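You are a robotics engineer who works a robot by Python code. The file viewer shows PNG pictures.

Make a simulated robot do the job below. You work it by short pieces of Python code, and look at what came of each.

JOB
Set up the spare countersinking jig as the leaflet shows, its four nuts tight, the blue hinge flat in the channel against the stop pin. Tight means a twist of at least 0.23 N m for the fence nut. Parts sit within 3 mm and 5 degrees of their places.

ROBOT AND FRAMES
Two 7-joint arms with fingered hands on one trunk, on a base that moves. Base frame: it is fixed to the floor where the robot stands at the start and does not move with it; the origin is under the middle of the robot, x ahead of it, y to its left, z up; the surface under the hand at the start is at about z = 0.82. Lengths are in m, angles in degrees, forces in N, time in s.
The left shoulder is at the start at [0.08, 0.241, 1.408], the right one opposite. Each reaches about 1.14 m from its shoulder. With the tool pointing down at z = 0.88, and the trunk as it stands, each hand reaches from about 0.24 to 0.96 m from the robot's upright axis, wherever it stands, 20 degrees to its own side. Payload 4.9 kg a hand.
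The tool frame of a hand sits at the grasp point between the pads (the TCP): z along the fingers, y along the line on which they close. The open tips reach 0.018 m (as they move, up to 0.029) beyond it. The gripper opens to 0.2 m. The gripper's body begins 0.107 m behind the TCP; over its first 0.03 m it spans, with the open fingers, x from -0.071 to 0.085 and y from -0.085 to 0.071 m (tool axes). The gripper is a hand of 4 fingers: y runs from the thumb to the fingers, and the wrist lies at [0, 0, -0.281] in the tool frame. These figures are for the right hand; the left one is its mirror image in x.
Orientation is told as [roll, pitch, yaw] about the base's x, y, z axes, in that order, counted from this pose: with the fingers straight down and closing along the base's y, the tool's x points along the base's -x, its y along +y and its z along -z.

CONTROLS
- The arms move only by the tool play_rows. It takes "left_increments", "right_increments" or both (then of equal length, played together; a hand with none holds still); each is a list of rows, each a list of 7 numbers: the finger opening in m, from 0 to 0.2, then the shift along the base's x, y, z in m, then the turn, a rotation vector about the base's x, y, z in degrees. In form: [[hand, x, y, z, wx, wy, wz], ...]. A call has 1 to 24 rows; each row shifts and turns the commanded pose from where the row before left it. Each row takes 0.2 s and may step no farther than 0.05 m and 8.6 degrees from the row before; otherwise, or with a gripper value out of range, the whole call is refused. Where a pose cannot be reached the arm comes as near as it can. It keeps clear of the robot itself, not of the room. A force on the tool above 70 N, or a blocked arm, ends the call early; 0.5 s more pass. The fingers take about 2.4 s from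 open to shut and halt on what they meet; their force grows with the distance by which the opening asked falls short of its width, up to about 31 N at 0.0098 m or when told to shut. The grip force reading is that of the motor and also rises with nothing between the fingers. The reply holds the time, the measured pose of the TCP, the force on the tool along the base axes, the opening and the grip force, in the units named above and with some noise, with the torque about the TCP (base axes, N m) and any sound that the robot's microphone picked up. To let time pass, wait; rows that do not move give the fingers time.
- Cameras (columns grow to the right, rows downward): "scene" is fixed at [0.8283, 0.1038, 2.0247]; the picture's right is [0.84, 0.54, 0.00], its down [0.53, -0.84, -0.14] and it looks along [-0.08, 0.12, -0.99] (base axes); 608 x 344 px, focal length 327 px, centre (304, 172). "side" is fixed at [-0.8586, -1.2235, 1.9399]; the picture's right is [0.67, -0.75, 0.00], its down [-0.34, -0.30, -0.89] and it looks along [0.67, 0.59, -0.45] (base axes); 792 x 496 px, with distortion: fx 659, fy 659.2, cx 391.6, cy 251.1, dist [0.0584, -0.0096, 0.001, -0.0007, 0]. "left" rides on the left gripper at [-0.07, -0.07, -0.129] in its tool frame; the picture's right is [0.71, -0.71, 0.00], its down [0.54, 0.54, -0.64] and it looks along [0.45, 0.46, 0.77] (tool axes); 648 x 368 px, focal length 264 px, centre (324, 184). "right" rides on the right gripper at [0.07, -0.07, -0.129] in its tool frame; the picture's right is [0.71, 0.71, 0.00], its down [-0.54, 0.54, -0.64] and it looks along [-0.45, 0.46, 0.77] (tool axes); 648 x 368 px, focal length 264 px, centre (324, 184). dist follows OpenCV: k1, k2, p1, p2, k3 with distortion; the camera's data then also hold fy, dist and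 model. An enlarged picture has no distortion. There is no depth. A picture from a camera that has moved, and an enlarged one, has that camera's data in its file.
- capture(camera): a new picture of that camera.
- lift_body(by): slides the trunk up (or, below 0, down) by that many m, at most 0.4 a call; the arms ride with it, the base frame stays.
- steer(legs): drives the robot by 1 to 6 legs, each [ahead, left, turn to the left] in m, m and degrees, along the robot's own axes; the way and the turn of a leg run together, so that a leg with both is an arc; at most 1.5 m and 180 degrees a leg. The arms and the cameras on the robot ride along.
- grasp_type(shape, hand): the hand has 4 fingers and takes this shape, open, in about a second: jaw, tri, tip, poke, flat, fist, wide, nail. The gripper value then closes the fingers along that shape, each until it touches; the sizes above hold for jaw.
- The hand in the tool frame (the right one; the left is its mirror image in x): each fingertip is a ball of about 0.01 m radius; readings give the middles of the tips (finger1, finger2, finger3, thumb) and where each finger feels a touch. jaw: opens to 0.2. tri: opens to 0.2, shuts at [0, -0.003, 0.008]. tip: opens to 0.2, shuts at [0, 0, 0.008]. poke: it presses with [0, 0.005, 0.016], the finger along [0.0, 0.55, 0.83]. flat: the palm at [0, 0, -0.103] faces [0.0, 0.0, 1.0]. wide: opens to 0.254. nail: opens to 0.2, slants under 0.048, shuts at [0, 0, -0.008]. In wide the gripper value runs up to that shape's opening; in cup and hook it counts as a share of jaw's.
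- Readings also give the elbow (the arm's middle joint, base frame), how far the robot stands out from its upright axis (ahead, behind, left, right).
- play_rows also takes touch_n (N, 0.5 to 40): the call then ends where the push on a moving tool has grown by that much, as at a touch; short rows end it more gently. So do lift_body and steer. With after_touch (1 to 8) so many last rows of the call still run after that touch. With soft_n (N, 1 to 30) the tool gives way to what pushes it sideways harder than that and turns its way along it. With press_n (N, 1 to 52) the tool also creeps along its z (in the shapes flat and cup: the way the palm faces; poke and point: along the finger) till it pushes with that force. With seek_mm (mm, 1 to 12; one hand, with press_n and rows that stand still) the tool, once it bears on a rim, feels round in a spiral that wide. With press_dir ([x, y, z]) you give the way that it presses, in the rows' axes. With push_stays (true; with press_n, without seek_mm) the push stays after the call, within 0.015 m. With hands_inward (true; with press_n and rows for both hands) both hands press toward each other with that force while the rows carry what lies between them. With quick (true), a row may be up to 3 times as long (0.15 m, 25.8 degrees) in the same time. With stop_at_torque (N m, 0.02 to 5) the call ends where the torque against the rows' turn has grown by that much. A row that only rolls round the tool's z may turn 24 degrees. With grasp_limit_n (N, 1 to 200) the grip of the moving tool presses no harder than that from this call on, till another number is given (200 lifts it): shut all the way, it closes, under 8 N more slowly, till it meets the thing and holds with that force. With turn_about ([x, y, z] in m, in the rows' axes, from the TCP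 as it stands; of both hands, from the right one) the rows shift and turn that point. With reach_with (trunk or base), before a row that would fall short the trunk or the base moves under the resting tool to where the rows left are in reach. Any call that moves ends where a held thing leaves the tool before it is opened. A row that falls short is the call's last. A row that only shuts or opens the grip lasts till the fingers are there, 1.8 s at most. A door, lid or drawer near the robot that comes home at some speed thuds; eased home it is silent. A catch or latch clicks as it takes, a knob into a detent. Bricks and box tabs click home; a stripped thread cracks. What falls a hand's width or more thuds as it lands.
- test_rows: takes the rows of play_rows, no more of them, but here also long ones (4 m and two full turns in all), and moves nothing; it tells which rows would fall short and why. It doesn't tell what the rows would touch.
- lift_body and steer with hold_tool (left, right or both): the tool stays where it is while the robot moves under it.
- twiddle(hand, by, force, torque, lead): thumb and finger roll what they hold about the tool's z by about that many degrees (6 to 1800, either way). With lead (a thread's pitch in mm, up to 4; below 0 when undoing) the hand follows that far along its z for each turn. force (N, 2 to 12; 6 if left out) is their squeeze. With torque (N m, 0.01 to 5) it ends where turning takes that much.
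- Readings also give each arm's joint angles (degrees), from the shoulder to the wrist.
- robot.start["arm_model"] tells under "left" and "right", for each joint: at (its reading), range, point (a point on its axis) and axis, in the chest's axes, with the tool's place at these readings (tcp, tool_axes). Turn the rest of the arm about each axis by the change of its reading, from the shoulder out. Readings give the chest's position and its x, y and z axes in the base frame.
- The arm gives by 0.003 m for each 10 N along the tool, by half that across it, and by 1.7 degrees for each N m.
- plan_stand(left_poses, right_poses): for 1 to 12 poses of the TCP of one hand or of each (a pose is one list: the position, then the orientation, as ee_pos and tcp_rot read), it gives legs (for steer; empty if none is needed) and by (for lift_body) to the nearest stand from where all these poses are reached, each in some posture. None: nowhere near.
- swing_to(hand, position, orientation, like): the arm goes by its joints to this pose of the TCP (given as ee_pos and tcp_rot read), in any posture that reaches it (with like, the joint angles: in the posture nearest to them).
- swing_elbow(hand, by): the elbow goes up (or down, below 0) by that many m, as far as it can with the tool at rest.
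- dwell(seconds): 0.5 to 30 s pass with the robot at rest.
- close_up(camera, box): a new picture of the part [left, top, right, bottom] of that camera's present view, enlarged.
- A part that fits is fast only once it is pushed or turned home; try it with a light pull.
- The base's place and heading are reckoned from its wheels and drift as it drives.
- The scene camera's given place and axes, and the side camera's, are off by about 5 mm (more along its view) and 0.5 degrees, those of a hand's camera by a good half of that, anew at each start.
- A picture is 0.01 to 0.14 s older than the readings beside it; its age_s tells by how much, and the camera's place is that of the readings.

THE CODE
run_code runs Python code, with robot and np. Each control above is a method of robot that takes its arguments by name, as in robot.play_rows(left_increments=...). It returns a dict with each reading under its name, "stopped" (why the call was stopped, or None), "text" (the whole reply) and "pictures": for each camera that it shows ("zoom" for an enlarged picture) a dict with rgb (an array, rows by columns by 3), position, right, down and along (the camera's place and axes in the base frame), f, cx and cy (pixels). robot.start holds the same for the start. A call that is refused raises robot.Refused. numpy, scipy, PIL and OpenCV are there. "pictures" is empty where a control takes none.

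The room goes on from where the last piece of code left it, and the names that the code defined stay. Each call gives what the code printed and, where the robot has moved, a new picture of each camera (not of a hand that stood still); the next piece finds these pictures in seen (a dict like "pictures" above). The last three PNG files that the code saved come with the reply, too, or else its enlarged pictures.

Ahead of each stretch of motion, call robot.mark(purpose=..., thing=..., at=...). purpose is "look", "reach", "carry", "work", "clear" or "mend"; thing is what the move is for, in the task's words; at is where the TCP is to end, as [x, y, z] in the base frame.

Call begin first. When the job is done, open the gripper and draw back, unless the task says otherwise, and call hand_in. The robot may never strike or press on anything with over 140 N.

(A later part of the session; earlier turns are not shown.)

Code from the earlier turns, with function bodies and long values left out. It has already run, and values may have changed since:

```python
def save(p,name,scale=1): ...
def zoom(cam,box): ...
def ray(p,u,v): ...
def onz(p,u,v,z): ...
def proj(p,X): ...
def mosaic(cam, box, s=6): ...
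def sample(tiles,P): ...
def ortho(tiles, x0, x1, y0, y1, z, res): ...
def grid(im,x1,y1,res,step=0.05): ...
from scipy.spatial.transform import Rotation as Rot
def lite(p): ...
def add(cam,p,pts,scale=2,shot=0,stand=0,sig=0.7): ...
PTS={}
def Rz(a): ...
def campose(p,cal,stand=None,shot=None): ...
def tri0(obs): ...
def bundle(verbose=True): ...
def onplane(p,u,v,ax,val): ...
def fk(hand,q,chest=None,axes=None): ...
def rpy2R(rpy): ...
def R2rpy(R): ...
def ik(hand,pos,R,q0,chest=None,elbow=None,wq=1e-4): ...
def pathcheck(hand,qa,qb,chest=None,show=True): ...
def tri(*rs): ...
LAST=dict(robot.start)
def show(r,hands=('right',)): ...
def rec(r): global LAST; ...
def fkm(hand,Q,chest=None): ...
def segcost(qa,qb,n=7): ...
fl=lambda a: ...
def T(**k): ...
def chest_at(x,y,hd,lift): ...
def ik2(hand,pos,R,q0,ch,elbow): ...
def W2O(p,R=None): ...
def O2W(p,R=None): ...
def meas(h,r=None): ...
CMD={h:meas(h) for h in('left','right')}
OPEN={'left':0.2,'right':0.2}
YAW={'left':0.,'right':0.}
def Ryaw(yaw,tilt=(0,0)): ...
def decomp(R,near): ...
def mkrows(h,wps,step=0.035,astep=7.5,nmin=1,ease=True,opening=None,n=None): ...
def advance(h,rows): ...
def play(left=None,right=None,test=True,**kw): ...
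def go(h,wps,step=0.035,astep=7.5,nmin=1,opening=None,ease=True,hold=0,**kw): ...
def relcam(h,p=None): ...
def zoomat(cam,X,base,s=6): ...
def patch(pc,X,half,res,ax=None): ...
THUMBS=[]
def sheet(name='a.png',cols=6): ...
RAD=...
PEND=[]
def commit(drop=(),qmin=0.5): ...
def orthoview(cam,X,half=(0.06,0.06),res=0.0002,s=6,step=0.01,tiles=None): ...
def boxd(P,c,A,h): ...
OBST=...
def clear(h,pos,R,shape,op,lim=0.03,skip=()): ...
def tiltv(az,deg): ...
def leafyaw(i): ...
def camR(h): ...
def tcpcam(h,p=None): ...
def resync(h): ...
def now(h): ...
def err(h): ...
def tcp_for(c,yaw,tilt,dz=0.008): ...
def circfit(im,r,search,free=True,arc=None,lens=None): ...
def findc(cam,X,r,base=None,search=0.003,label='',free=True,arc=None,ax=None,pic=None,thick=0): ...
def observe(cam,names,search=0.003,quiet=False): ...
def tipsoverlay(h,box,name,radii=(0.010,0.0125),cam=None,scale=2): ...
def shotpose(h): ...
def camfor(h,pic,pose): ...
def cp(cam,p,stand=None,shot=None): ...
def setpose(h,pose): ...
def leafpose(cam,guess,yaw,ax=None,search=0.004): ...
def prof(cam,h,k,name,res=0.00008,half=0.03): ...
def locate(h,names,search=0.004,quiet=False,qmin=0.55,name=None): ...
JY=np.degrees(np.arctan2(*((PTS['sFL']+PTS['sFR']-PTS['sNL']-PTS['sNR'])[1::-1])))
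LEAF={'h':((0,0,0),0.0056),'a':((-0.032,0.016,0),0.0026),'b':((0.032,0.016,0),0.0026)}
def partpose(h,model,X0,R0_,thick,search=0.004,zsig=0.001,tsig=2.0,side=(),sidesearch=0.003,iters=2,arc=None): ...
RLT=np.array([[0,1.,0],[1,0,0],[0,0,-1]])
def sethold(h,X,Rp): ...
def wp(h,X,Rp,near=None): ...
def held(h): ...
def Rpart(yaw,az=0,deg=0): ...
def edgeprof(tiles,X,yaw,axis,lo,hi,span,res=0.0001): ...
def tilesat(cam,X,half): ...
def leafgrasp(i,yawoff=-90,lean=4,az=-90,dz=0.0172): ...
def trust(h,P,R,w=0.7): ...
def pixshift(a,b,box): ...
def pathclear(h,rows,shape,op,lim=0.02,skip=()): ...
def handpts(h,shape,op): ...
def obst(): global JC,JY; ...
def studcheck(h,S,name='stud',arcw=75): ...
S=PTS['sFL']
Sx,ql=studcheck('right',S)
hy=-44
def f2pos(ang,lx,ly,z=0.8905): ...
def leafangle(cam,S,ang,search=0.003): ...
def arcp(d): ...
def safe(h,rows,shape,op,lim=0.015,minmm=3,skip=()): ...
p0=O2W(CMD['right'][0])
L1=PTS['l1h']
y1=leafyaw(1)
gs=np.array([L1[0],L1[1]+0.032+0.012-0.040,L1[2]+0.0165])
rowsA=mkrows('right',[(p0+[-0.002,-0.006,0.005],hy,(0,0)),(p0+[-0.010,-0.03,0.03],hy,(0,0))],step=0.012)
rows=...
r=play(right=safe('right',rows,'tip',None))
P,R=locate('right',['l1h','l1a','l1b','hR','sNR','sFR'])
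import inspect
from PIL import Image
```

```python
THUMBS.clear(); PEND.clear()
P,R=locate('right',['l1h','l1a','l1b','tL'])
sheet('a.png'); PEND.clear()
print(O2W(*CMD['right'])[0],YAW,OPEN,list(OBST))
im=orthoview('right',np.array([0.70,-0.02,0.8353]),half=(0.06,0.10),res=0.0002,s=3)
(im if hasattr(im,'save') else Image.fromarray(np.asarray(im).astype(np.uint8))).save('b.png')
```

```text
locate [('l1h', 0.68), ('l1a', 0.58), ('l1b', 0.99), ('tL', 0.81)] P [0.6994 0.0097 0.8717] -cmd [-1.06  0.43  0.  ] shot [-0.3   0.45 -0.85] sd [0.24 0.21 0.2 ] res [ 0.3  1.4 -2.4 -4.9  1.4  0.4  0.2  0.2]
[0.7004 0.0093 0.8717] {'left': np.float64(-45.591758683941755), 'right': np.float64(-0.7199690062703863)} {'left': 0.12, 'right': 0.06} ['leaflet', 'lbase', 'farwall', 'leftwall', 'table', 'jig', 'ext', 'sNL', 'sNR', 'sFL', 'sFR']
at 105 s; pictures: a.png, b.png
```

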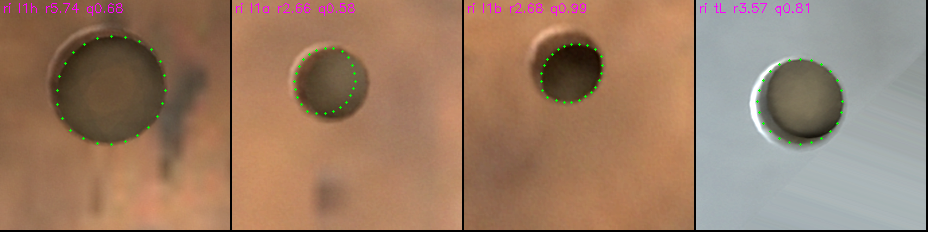

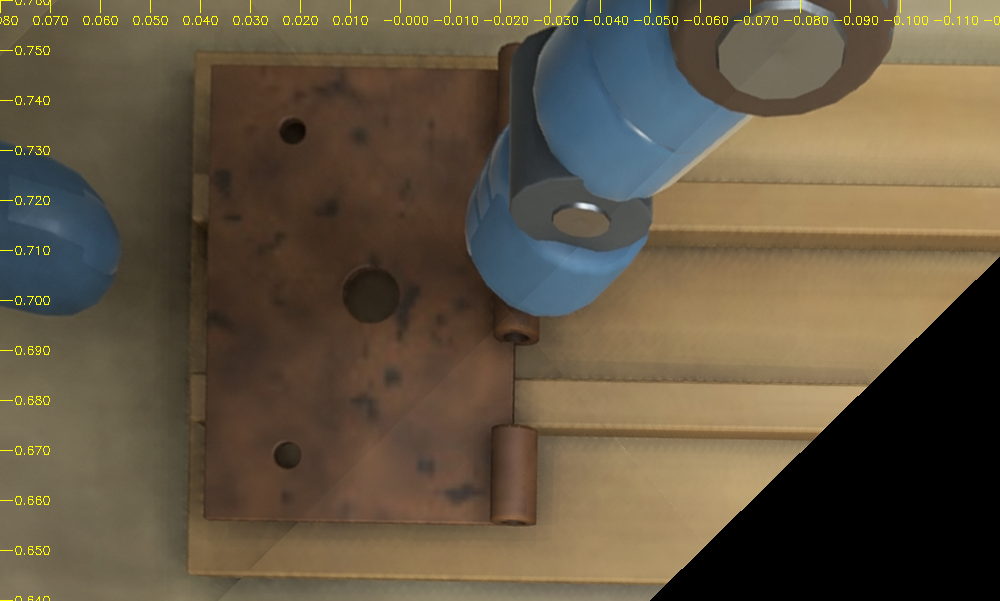

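```python
trust('right',P,R)
top=0.8372
a1=np.array([0.6999,0.0035,top+0.026]); a2=np.array([0.6999,0.003,top+0.012]); a3=np.array([0.6991,-0.060,top+0.012])
robot.mark(purpose='reach',thing='hinge leaf',at=fl(W2O(a2)[0]) if isinstance(W2O(a2),tuple) else fl(W2O(a2)))
rows=mkrows('right',[(a1,-0.75,(0,0),0.078),(a2,-0.75,(0,0),0.078)],step=0.005,astep=5)
r=play(right=safe('right',rows,'tip',None),touch_n=5); show(r)
if r['stopped'] is None:
    robot.mark(purpose='work',thing='hinge leaf',at=fl(W2O(a3)[0]) if isinstance(W2O(a3),tuple) else fl(W2O(a3)))
    rows=mkrows('right',[(a3,-0.75,(0,0),0.078)],step=0.008)
    r=play(right=safe('right',rows,'tip',None),touch_n=8); show(r)
```

```text
clearance {('table', 'tip'): (9.2, 5)}
t 106.0 stopped: None
  right pos [0.7015, 0.0004, 0.8486] rot [0.2, -0.1, -1.1] F [-0.6, 0.1, -0.7] T [0.01, 0.0, -0.02] open 0.0781 grip 0.2
   q [-2.0, 53.6, -103.1, 88.5, 53.0, -78.2, -24.2] elbow [0.497, -0.3478, 1.2374] chest [0.2474, 0.05, 1.5089]
   tips [[0.146, -0.0005, -0.0136], [-0.0008, 0.0493, 0.0072], [-0.1468, 0.0001, -0.0133], [-0.0004, -0.049, 0.0085]]
   > right joints allow a turn about the tool's z of: [230.0, -160.0]
clearance {('table', 'tip'): (9.2, 0)}
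t 109.2 stopped: None
  right pos [0.7007, -0.0611, 0.8474] rot [0.3, -0.2, -1.1] F [-0.1, 0.4, -0.9] T [-0.04, 0.02, 0.01] open 0.0781 grip 0.0
   q [6.4, 54.8, -106.6, 92.1, 53.1, -77.3, -27.8] elbow [0.4764, -0.3967, 1.2417] chest [0.2472, 0.0497, 1.5088]
   tips [[0.146, -0.0005, -0.0136], [-0.0008, 0.0493, 0.0072], [-0.1468, 0.0001, -0.0133], [-0.0004, -0.049, 0.0085]]
   > right_touch: [-, [0.0007, 0.0383, 0.0103], -, -]
   > right joints allow a turn about the tool's z of: [230.0, -160.0]
at 109 s; pictures: scene, right, side
```

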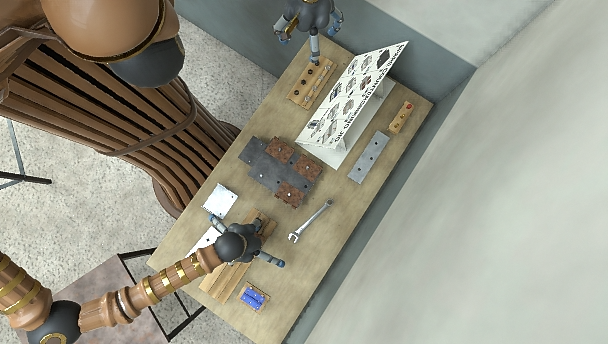

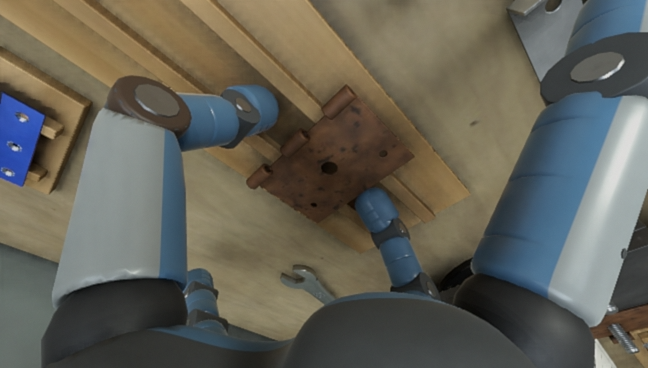

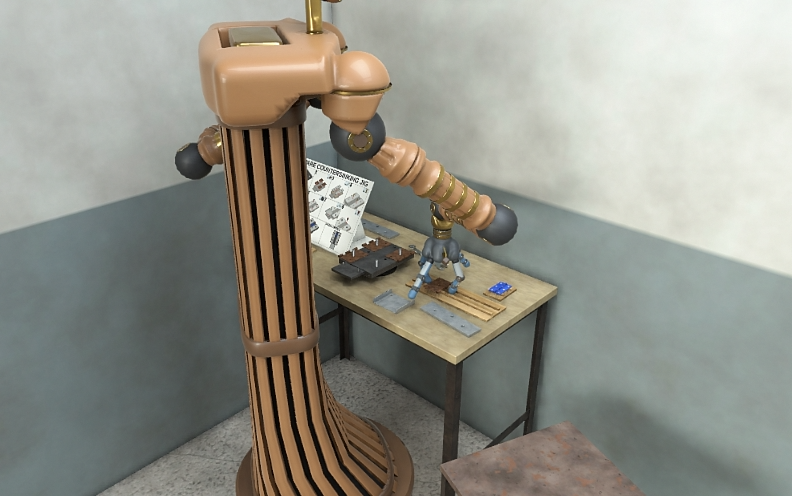

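```python
THUMBS.clear()
X,ya,dd,o=leafpose('right',np.array([0.6995,-0.054,0.8372]),-1,search=0.006)
print(X,ya,dd,o)
o2=observe('right',['g1','g2','g4','tR','tL']); PEND.clear()
sheet('a.png')
print(now('right')[0],O2W(*CMD['right'])[0])
```

```text
[ 0.7011 -0.055   0.8372] -1.246983038546222 0.06371483074483397 {'h': array([ 0.7011, -0.055 ,  0.8372]), 'a': array([ 0.6696, -0.0377,  0.8372]), 'b': array([ 0.7333, -0.0391,  0.8372])}
Traceback (most recent call last):
  File "code80", line 4, in <module>
    o2=observe('right',['g1','g2','g4','tR','tL']); PEND.clear()
  File "code32", line 45, in observe
    f=findc(cam,PTS[n],RAD[n],base,search,n,thick=THICK.get(n,0))
                       ~~~^^^
KeyError: 'g1'
at 109 s; pictures: 641_zoom.png, 642_zoom.png, 643_zoom.png
```

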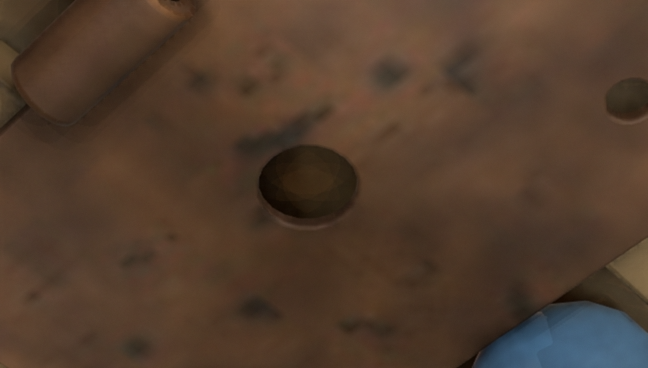

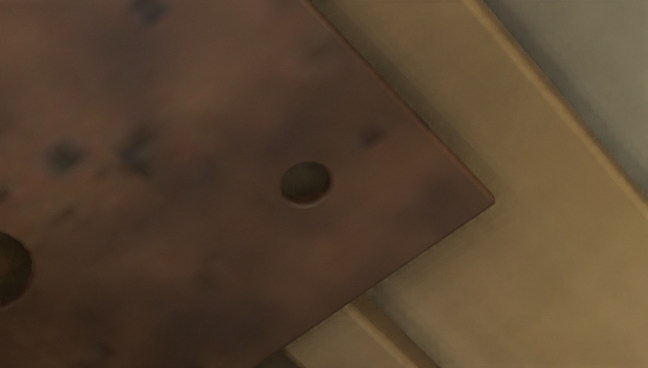

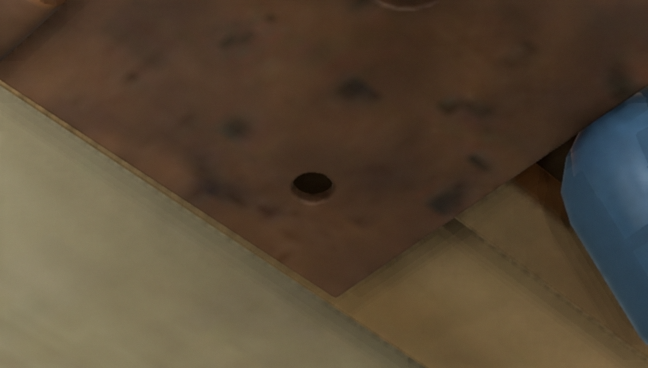

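```python
PEND.clear(); THUMBS.clear()
Lh=np.array([0.7005,-0.0545,0.8372]); Q=Rz(np.radians(-1.2))
PTS['l1h']=Lh; PTS['l1a']=Lh+Q@[-0.032,0.016,0]; PTS['l1b']=Lh+Q@[0.032,0.016,0]
g,gy,gt=leafgrasp(1,-90,2,-90,0.0165); print(g,gy,gt)
robot.mark(purpose='reach',thing='hinge leaf',at=fl(W2O(g)[0]) if isinstance(W2O(g),tuple) else fl(W2O(g)))
rows=mkrows('right',[(np.array([0.6993,-0.058,top+0.030]),-3,(0,0),0.086),(g+[0,0,0.019],-20,np.array(gt)*0.3,0.094),(g+[0,0,0.015],gy,gt,0.094)],step=0.012,astep=8)
r=play(right=safe('right',rows,'tip',None)); show(r)
P,R=locate('right',['l1h','l1a','l1b']); PEND.clear(); sheet('a.png')
```

```text
[ 0.7004 -0.0571  0.8537] -91.2 (np.float64(1.999561366949691), np.float64(-0.04188483976671385))
clearance {}
t 112.6 stopped: None
  right pos [0.7027, -0.0586, 0.8681] rot [0.0, 1.6, -92.1] F [0.9, -0.2, -0.1] T [0.0, 0.02, 0.0] open 0.0944 grip 0.0
   q [10.4, 38.5, -90.0, 94.1, 39.6, -91.9, 50.5] elbow [0.4061, -0.3616, 1.1588] chest [0.2469, 0.0499, 1.5085]
   tips [[0.146, -0.0005, -0.0136], [-0.0004, 0.0562, 0.0071], [-0.1468, 0.0001, -0.0133], [0.0002, -0.0572, 0.0082]]
   > right joints allow a turn about the tool's z of: [140.0, -250.0]
locate [('l1h', 0.97), ('l1b', 0.97)] P [ 0.7018 -0.0587  0.8687] -cmd [ 1.38 -1.62 -0.02] shot [ 0.25 -0.91  0.17] sd [0.36 0.31 0.63] res [ 0.4 -0.7 -0.4  0.8]
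at 113 s; pictures: scene, right, side, a.png
```

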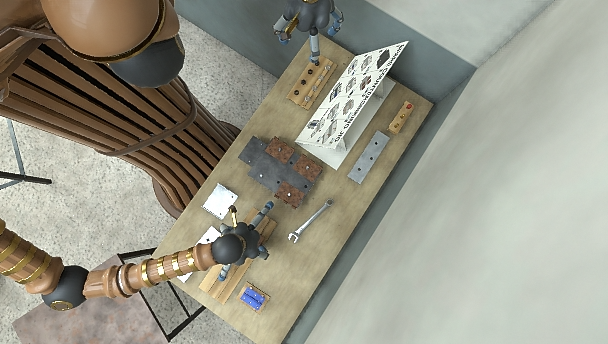

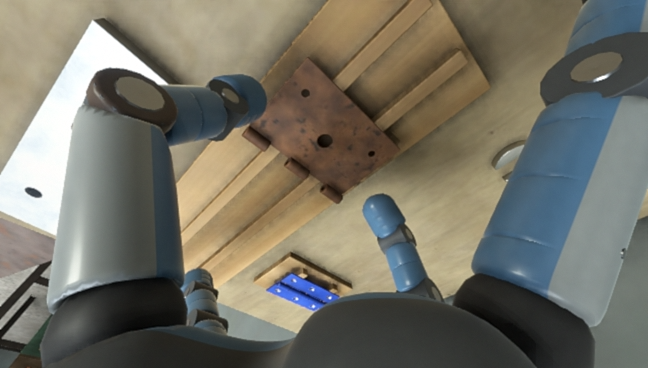

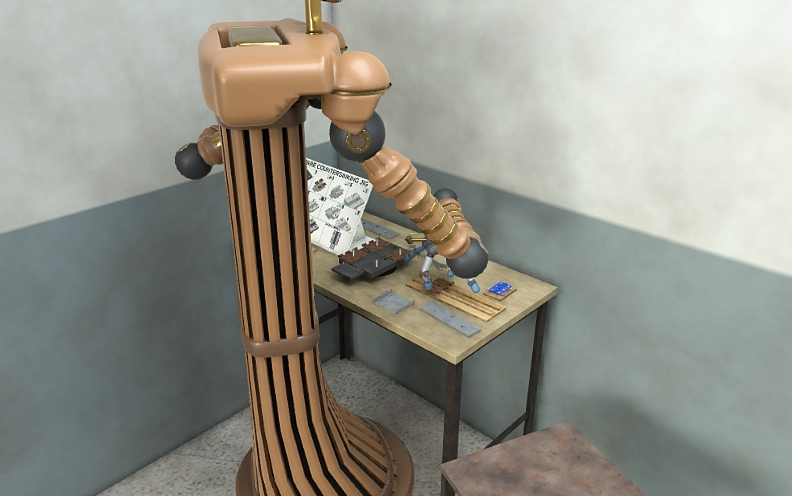

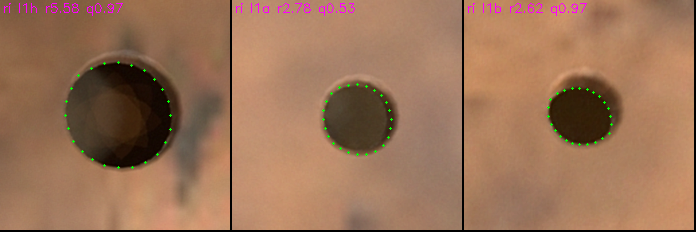

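```python
trust('right',P,R)
g,yaw,tl=leafgrasp(1,yawoff=-90,lean=2,dz=0.0162)
rows=mkrows('right',[(g,yaw,tl,0.094)],step=0.012)+[[0.060,0,0,0,0,0,0]]*3
r=play(right=rows,grasp_limit_n=8); show(r)
```

```text
t 114.8 stopped: None
  right pos [0.7004, -0.0595, 0.8548] rot [0.5, 1.9, -91.4] F [1.4, 0.5, 3.9] T [-0.01, 0.01, 0.0] open 0.0713 grip 7.2
   q [10.7, 37.7, -90.7, 93.1, 38.6, -90.2, 49.4] elbow [0.4015, -0.3571, 1.1559] chest [0.2476, 0.0504, 1.5087]
   tips [[0.1274, -0.0001, -0.0003], [-0.0002, 0.045, 0.0078], [-0.1275, 0.0, -0.0004], [0.0008, -0.0429, 0.0077]]
   > left_mean force: [-0.04, -0.07, -0.04]
   > right_mean force: [1.22, 0.19, 4.54]
   > right_touch: [-, [0.0012, 0.0451, 0.0191], -, [0.0019, -0.0436, 0.0183]]
   > right joints allow a turn about the tool's z of: [140.0, -250.0]
at 115 s; pictures: scene, right, side
```

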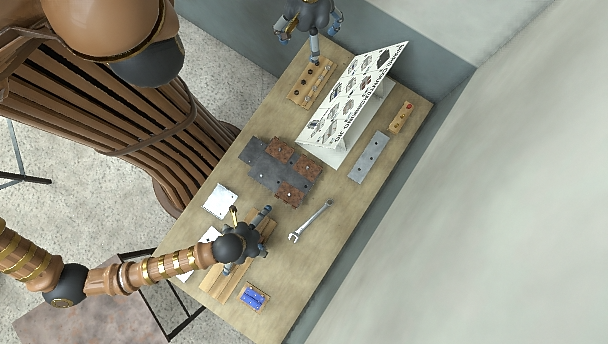

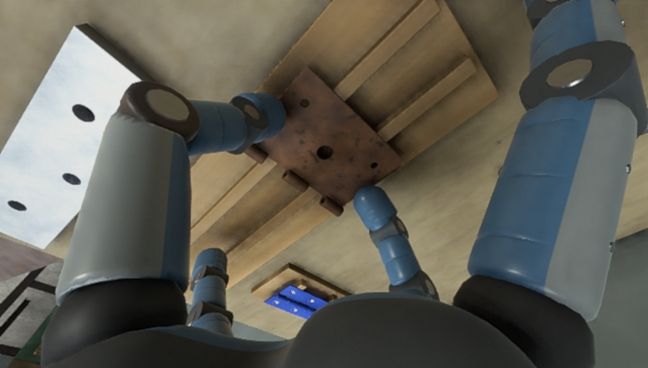

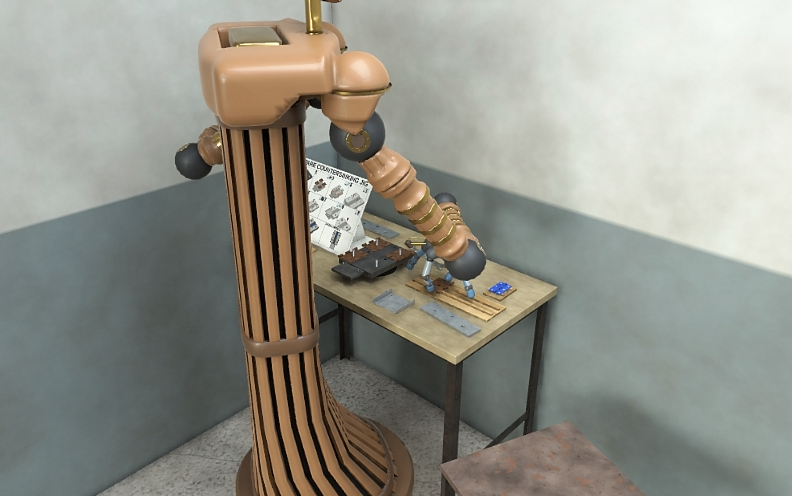

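```python
S=PTS['sNR']; robot.mark(purpose='carry',thing='hinge leaf',at=fl(W2O(S)))
r=play(right=[[0.06,0,0,dz,0,0,0] for dz in(0.003,0.005,0.008,0.010,0.006)]); show(r)
P,R=locate('right',['b1','b2','b3']); commit()
X,RL=partpose('right',LEAF,P+R@np.array([0.002,0.0,0.0185]),R@RLT,0.0017,side=('h',)); print('in tool',R.T@(X-P),Rot.from_matrix(RLT.T@R.T@RL).as_rotvec(degrees=True)); sheet()
sethold('right',X,RL)
```

```text
t 116.3 stopped: None
  right pos [0.7018, -0.0581, 0.8859] rot [0.5, 1.8, -91.4] F [-0.1, -0.4, -0.6] T [-0.01, 0.04, -0.01] open 0.0708 grip 7.9
   q [10.6, 39.2, -89.8, 96.4, 40.2, -93.3, 50.9] elbow [0.4094, -0.3627, 1.1645] chest [0.248, 0.0502, 1.5087]
   tips [[0.1173, -0.0001, 0.0063], [0.0003, 0.0455, 0.0082], [-0.1164, 0.0, 0.0063], [0.0002, -0.0432, 0.0076]]
   > right_touch: [-, [-0.0001, 0.0444, 0.0191], -, [0.0007, -0.0456, 0.0191]]
   > right joints allow a turn about the tool's z of: [140.0, -250.0]
locate [('b1', 0.74), ('b2', 0.6)] P [ 0.7008 -0.0563  0.8855] -cmd [0.39 0.8  0.07] shot [-0.65  0.03 -0.2 ] sd [0.31 0.5  0.56] res [-0.6  0.1  0.6 -0.2]
part [ 0.6995 -0.0531  0.8667] rpy [ 1.18 -0.42 -0.51] sd [0.2  0.16 0.39] [0.96 0.53 0.21] res [ 1.1 -0.4 -0.5  0.  -0.7  0.2  0.2 -0.7]
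in tool [ 0.0025 -0.0015  0.0188] [-0.7352 -0.0525  0.4673]
at 116 s; pictures: scene, right, side, a.png
```

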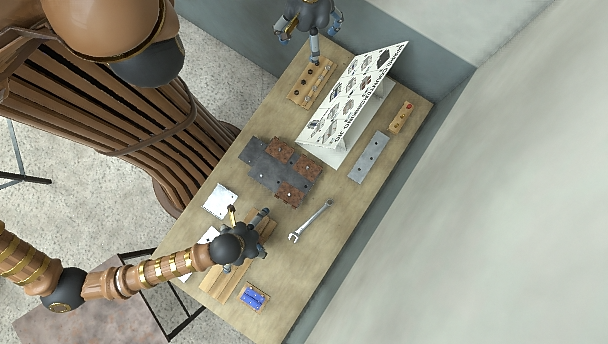

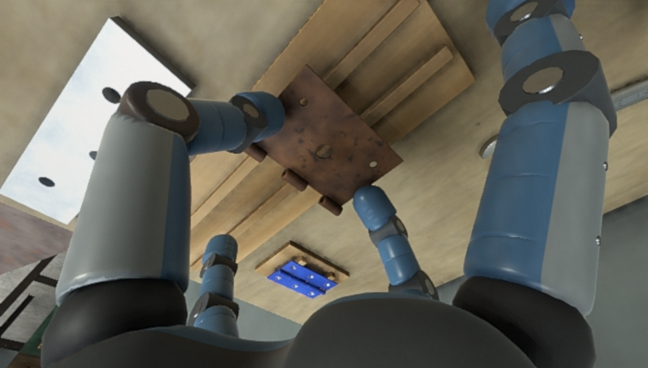

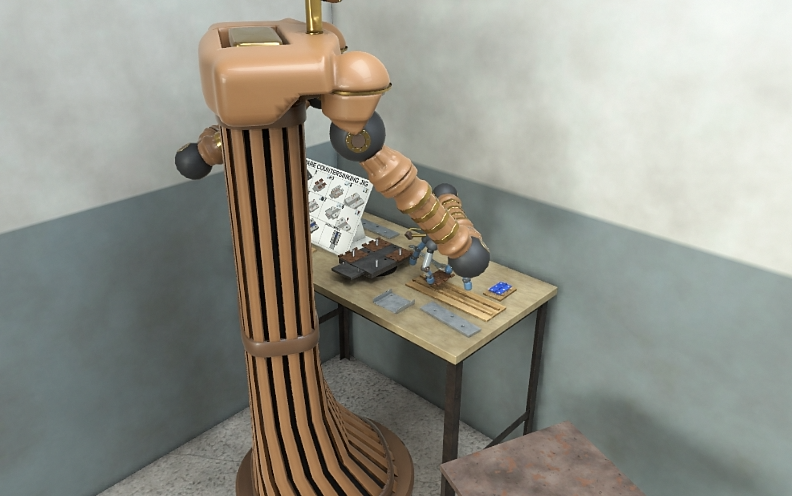

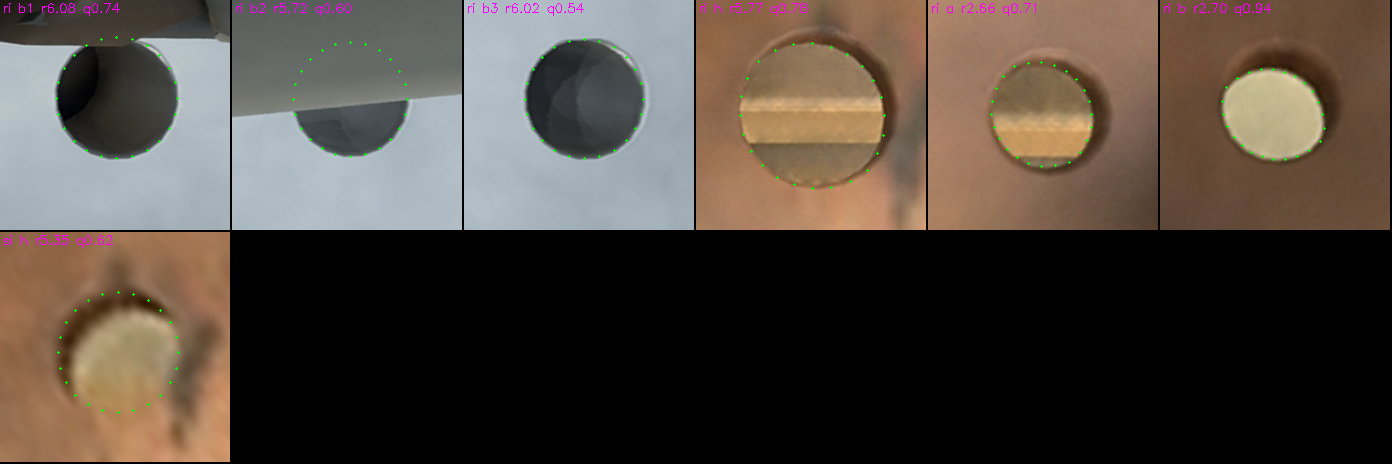

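```python
trust('right',P,R)
p1,y1,t1=wp('right',S+[0,0,0.006],Rpart(JY,-90+JY,2.5))
rows=mkrows('right',[((0.690,-0.03,0.918),None,None),((0.640,0.11,0.93),y1,t1),(p1,y1,t1)])
r=play(right=safe('right',rows,'held',0.07)); show(r)
P,R=locate('right',['hR','sFR','tL','tR','pR'],search=0.003)
X,RL=partpose('right',LEAF,*held('right'),0.0017,side=('h',),search=0.002); Sx,ql=studcheck('right',S)
print('hole - stud',(X-S)*1000,'seen stud - model',(Sx-S)*1000,ql); sheet()
```

```text
clearance {('sNL', 'idle'): (12.9, 7)}
t 118.4 stopped: None
  right pos [0.6247, 0.1552, 0.9165] rot [-0.2, 3.2, -92.6] F [1.0, -0.4, -0.2] T [-0.02, 0.03, -0.03] open 0.0707 grip 7.9
   q [-16.6, 37.6, -81.4, 95.9, 38.8, -96.8, 72.2] elbow [0.4534, -0.2392, 1.1604] chest [0.2469, 0.0508, 1.5079]
   tips [[0.1159, 0.0001, 0.0057], [0.0003, 0.0455, 0.0082], [-0.1164, 0.0, 0.0063], [0.0002, -0.0432, 0.0076]]
   > right_touch: [-, [-0.0009, 0.0444, 0.0191], -, [0.0024, -0.0458, 0.0195]]
   > right joints allow a turn about the tool's z of: [120.0, -270.0]
Traceback (most recent call last):
  File "code85", line 5, in <module>
    P,R=locate('right',['hR','sFR','tL','tR','pR'],search=0.003)
        ~~~~~~^^^^^^^^^^^^^^^^^^^^^^^^^^^^^^^^^^^^^^^^^^^^^^^^^^
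  File "code38", line 7, in locate
    o=observe(h,names,search,quiet=True); obs=[x for x in PEND[n0:] if x['q']>=qmin]
  File "code32", line 45, in observe
    f=findc(cam,PTS[n],RAD[n],base,search,n,thick=THICK.get(n,0))
                       ~~~^^^
KeyError: 'pR'
at 118 s; pictures: scene, right, side, 672_zoom.png, 673_zoom.png, 674_zoom.png
```

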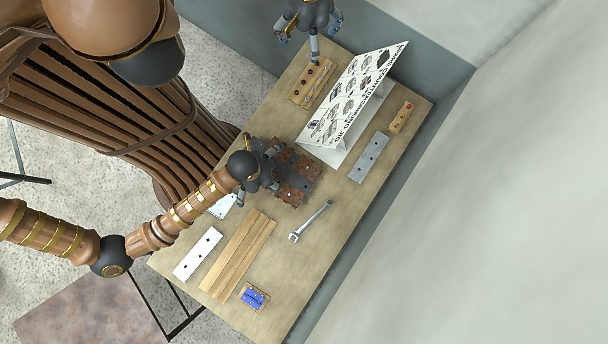

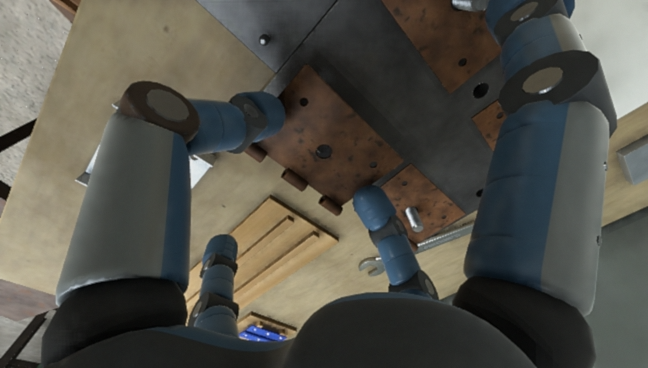

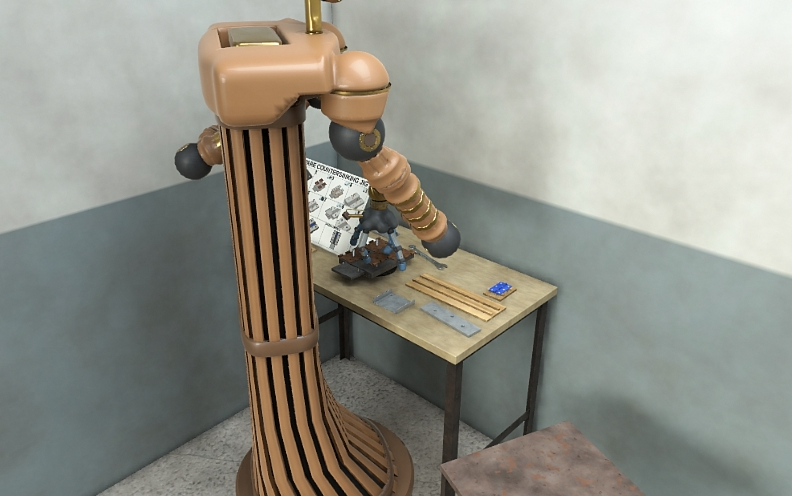

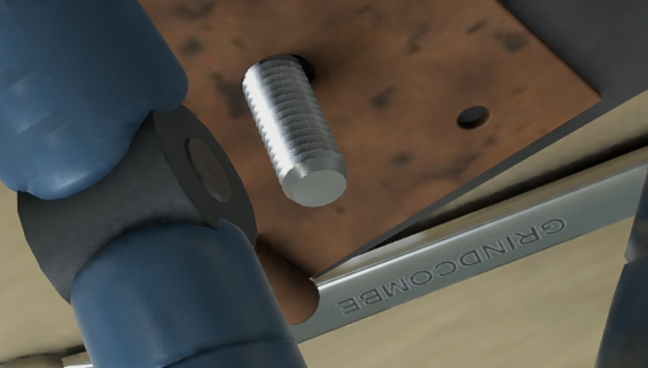

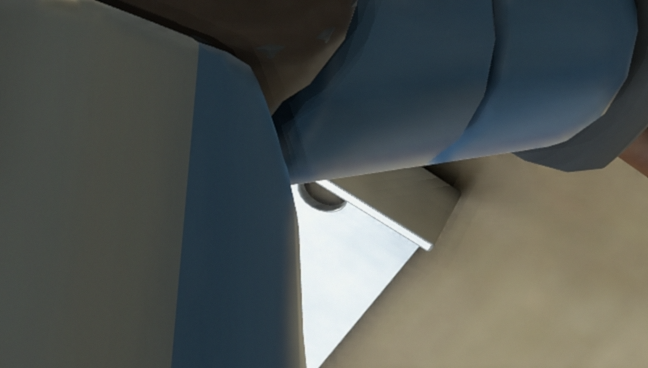

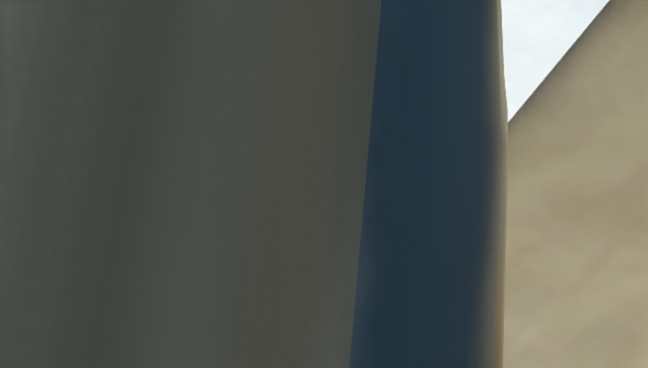

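```python
PEND.clear(); THUMBS.clear()
print(RAD)
RAD.update(pR=0.002,pL=0.002)
P,R=locate('right',['hL','sFR','pR'],search=0.003)
X,RL=partpose('right',LEAF,*held('right'),0.0017,side=('h',),search=0.002); Sx,ql=studcheck('right',S)
print('hole - stud',(X-S)*1000,'seen stud - model',(Sx-S)*1000,ql); sheet()
save(zoomat('right',S,robot.capture(camera='right')['pictures']['right']),'b.png',1.3)
```

```text
{'hL': 0.0058, 'hR': 0.0058, 'hS': 0.0058, 'sNL': 0.004, 'sNR': 0.004, 'sFL': 0.004, 'sFR': 0.004, 'l1h': 0.0056, 'l2h': 0.0056, 'l3h': 0.0056, 'l4h': 0.0056, 'l1a': 0.0026, 'l1b': 0.0026, 'l2a': 0.0026, 'l2b': 0.0026, 'l3a': 0.0026, 'l3b': 0.0026, 'l4a': 0.0026, 'l4b': 0.0026, 'f1': 0.0057, 'f2': 0.0057, 'f3': 0.0057, 'b1': 0.0057, 'b2': 0.0057, 'b3': 0.0057, 'w1': 0.0053, 'w2': 0.0053, 'w3': 0.0053, 'w4': 0.0053, 'n1': 0.0053, 'n2': 0.0053, 'n3': 0.0053, 'n4': 0.0053, 'tL': 0.0037, 'tR': 0.0037}
locate [('hL', 0.6), ('sFR', 0.92)] P [0.622  0.1559 0.9157] -cmd [0.56 1.24 0.7 ] shot [ 0.18  0.26 -0.35] sd [0.3  0.26 0.34] res [ 0.3  0.2 -0.2 -0.3]
part [0.6205 0.1596 0.8974] rpy [ 1.79  0.05 -1.48] sd [0.18 0.15 0.36] [0.97 0.51 0.2 ] res [ 0.3 -0.3 -0.1  0.1 -0.2  0.1  0.4 -0.2]
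hole - stud [0.3786 1.3554 7.1032] seen stud - model [ 0.2171 -0.0005  0.    ] 0.6333333333333333
at 118 s; pictures: a.png, b.png
```

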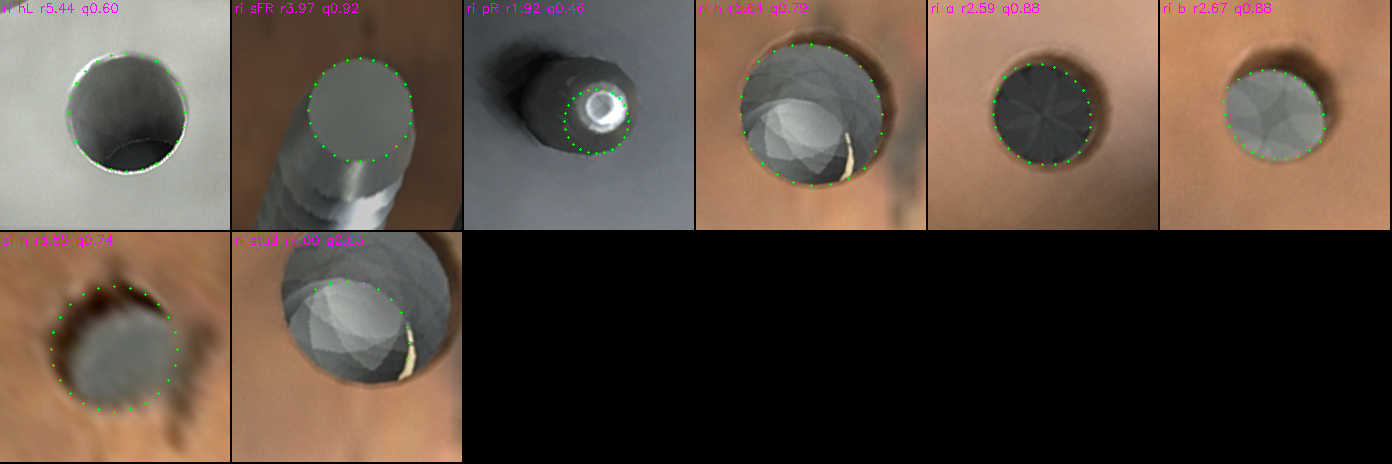

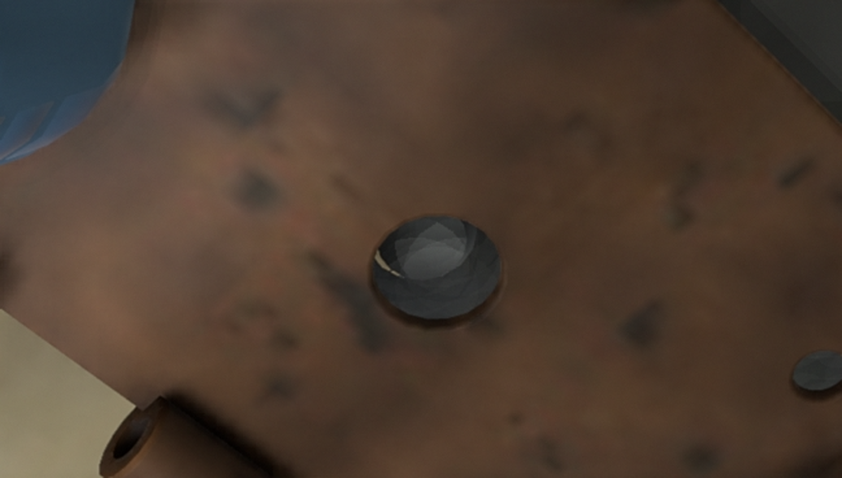

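```python
PEND.clear(); RAD.pop('pR'); RAD.pop('pL')
CMD['right']=W2O(P,R); sethold('right',X,RL); Sx=(2*Sx+S)/3
W=[wp('right',Sx+[0,0,0.003],Rpart(JY,-90+JY,2.5)),wp('right',Sx+[0,0,-0.005],Rpart(JY,-90+JY,4.5)),wp('right',Sx+[0,0,-0.018],Rpart(JY,-90+JY,10))]
rows=mkrows('right',W,step=0.003,astep=1.5,ease=False); print(pathclear('right',rows,'held',0.07,0.012))
r=play(right=safe('right',rows,'held',0.07,minmm=1),touch_n=4); show(r)
if r['stopped'] is None:
    robot.mark(purpose='clear',thing='hinge leaf',at=fl(CMD['right'][0]))
    r=play(right=[[o,0,0,0,0,0,0] for o in(0.078,0.088,0.098)]); show(r)
    P,R=locate('right',['hL','sFR','sNR'],search=0.003); PEND.clear()
    print(leafangle('right',S,JY,0.004)); sheet()
```

```text
{('sNL', 'idle'): (4.6, 7), ('jig', 'tip'): (4.0, 8), ('ext', 'tip'): (11.4, 8)}
clearance {('sNL', 'idle'): (4.6, 7), ('jig', 'tip'): (4.0, 8), ('ext', 'tip'): (11.4, 8)}
t 120.7 stopped: None
  right pos [0.6231, 0.1515, 0.8897] rot [-0.1, 11.7, -92.9] F [0.4, 0.6, -1.3] T [-0.02, 0.0, -0.01] open 0.0707 grip 8.3
   q [-7.8, 32.2, -84.2, 97.5, 37.3, -88.8, 66.3] elbow [0.4148, -0.2655, 1.1307] chest [0.2467, 0.0508, 1.5079]
   tips [[0.1159, 0.0001, 0.0057], [0.0003, 0.0455, 0.0082], [-0.1164, 0.0, 0.0063], [0.0002, -0.0432, 0.0076]]
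   > right_touch: [-, [0.0009, 0.0443, 0.0194], -, [0.0021, -0.0457, 0.0188]]
   > right joints allow a turn about the tool's z of: [120.0, -280.0]
t 123.1 stopped: None
  right pos [0.6228, 0.1501, 0.8894] rot [-0.1, 11.7, -92.9] F [-0.7, 0.3, 0.4] T [0.0, 0.02, 0.01] open 0.0973 grip 0.1
   q [-7.6, 32.0, -84.3, 97.5, 37.2, -88.8, 66.2] elbow [0.4107, -0.2691, 1.1316] chest [0.2467, 0.0508, 1.5079]
   tips [[0.1468, -0.0002, -0.0129], [-0.0001, 0.0575, 0.0084], [-0.146, -0.0005, -0.0129], [0.0005, -0.0588, 0.0078]]
   > left_mean force: [-0.22, 0.07, 0.01]
   > right_mean force: [-0.09, 0.01, -0.02]
   > right joints allow a turn about the tool's z of: [120.0, -280.0]
locate [('hL', 0.56), ('sFR', 0.93), ('sNR', 0.97)] P [0.6205 0.1501 0.8897] -cmd [-1.12 -1.84 -0.19] shot [ 0.3  -0.2   0.36] sd [0.22 0.22 0.27] res [ 0.2  0.8  0.1  0.2 -0.3 -1. ]
(np.float64(-2.0936990362194052), array([-0.49,  0.08]), np.float64(63.7), [0.89, 0.83])
at 123 s; pictures: scene, right, side, a.png
```

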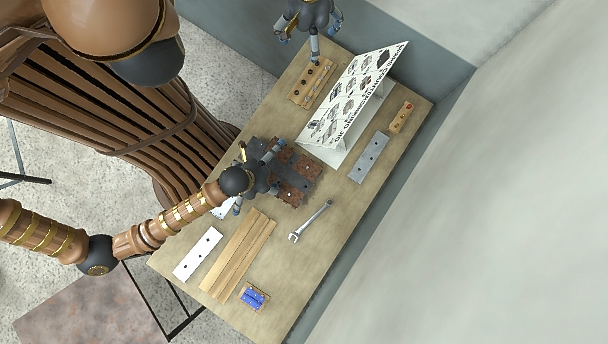

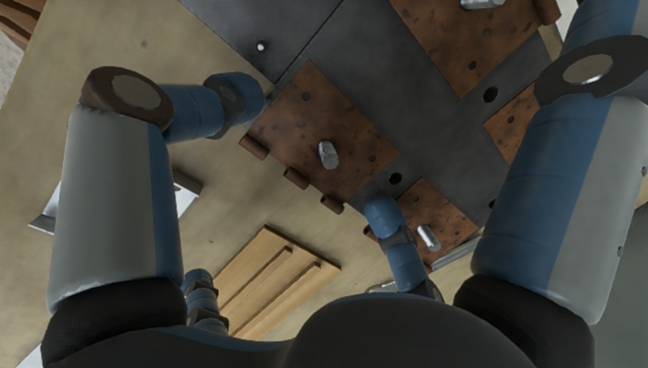

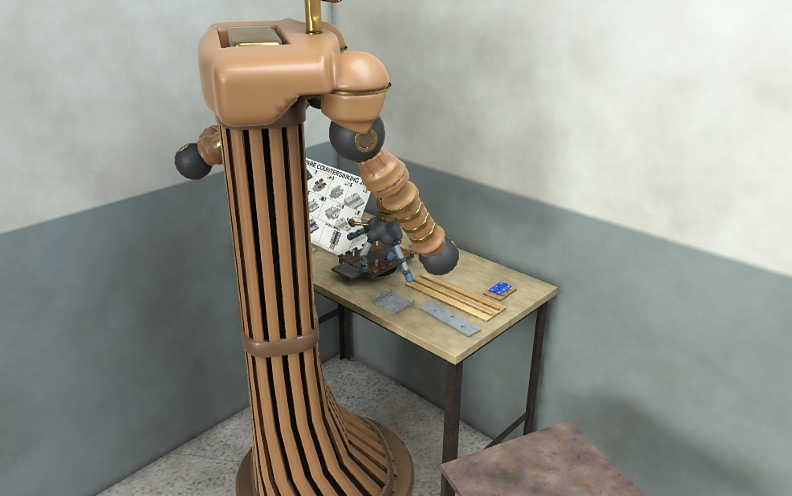

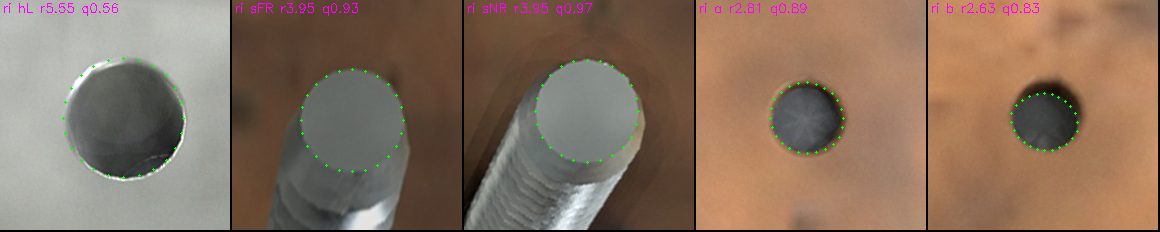

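```python
pl=robot.capture(camera='left')['pictures']['left']
Image.fromarray(pl['rgb']).resize((1296,736),Image.LANCZOS).save('a.png')
z1=zoom('right',[200,55,308,116]); z2=zoom('right',[330,185,438,246])
z3=zoom('left',[648-330,50,648-170,141]); z4=zoom('left',[648-480,185,648-320,276])
im=np.vstack([np.hstack([z1['rgb'],z2['rgb']]),np.hstack([z3['rgb'],z4['rgb']])]).astype(float)
Image.fromarray(np.clip(im*1.6,0,255).astype(np.uint8)).save('b.png')
save(zoom('side',[340,205,430,290]),'c.png',1.5)
print(LAST['left_fingertips'])
```

```text
[[-0.0692, 0.0, 0.0077], [0.0003, 0.0697, 0.0078], [0.0695, -0.0007, 0.0079], [0.0005, -0.07, 0.0076]]
at 123 s; pictures: a.png, b.png, c.png
```

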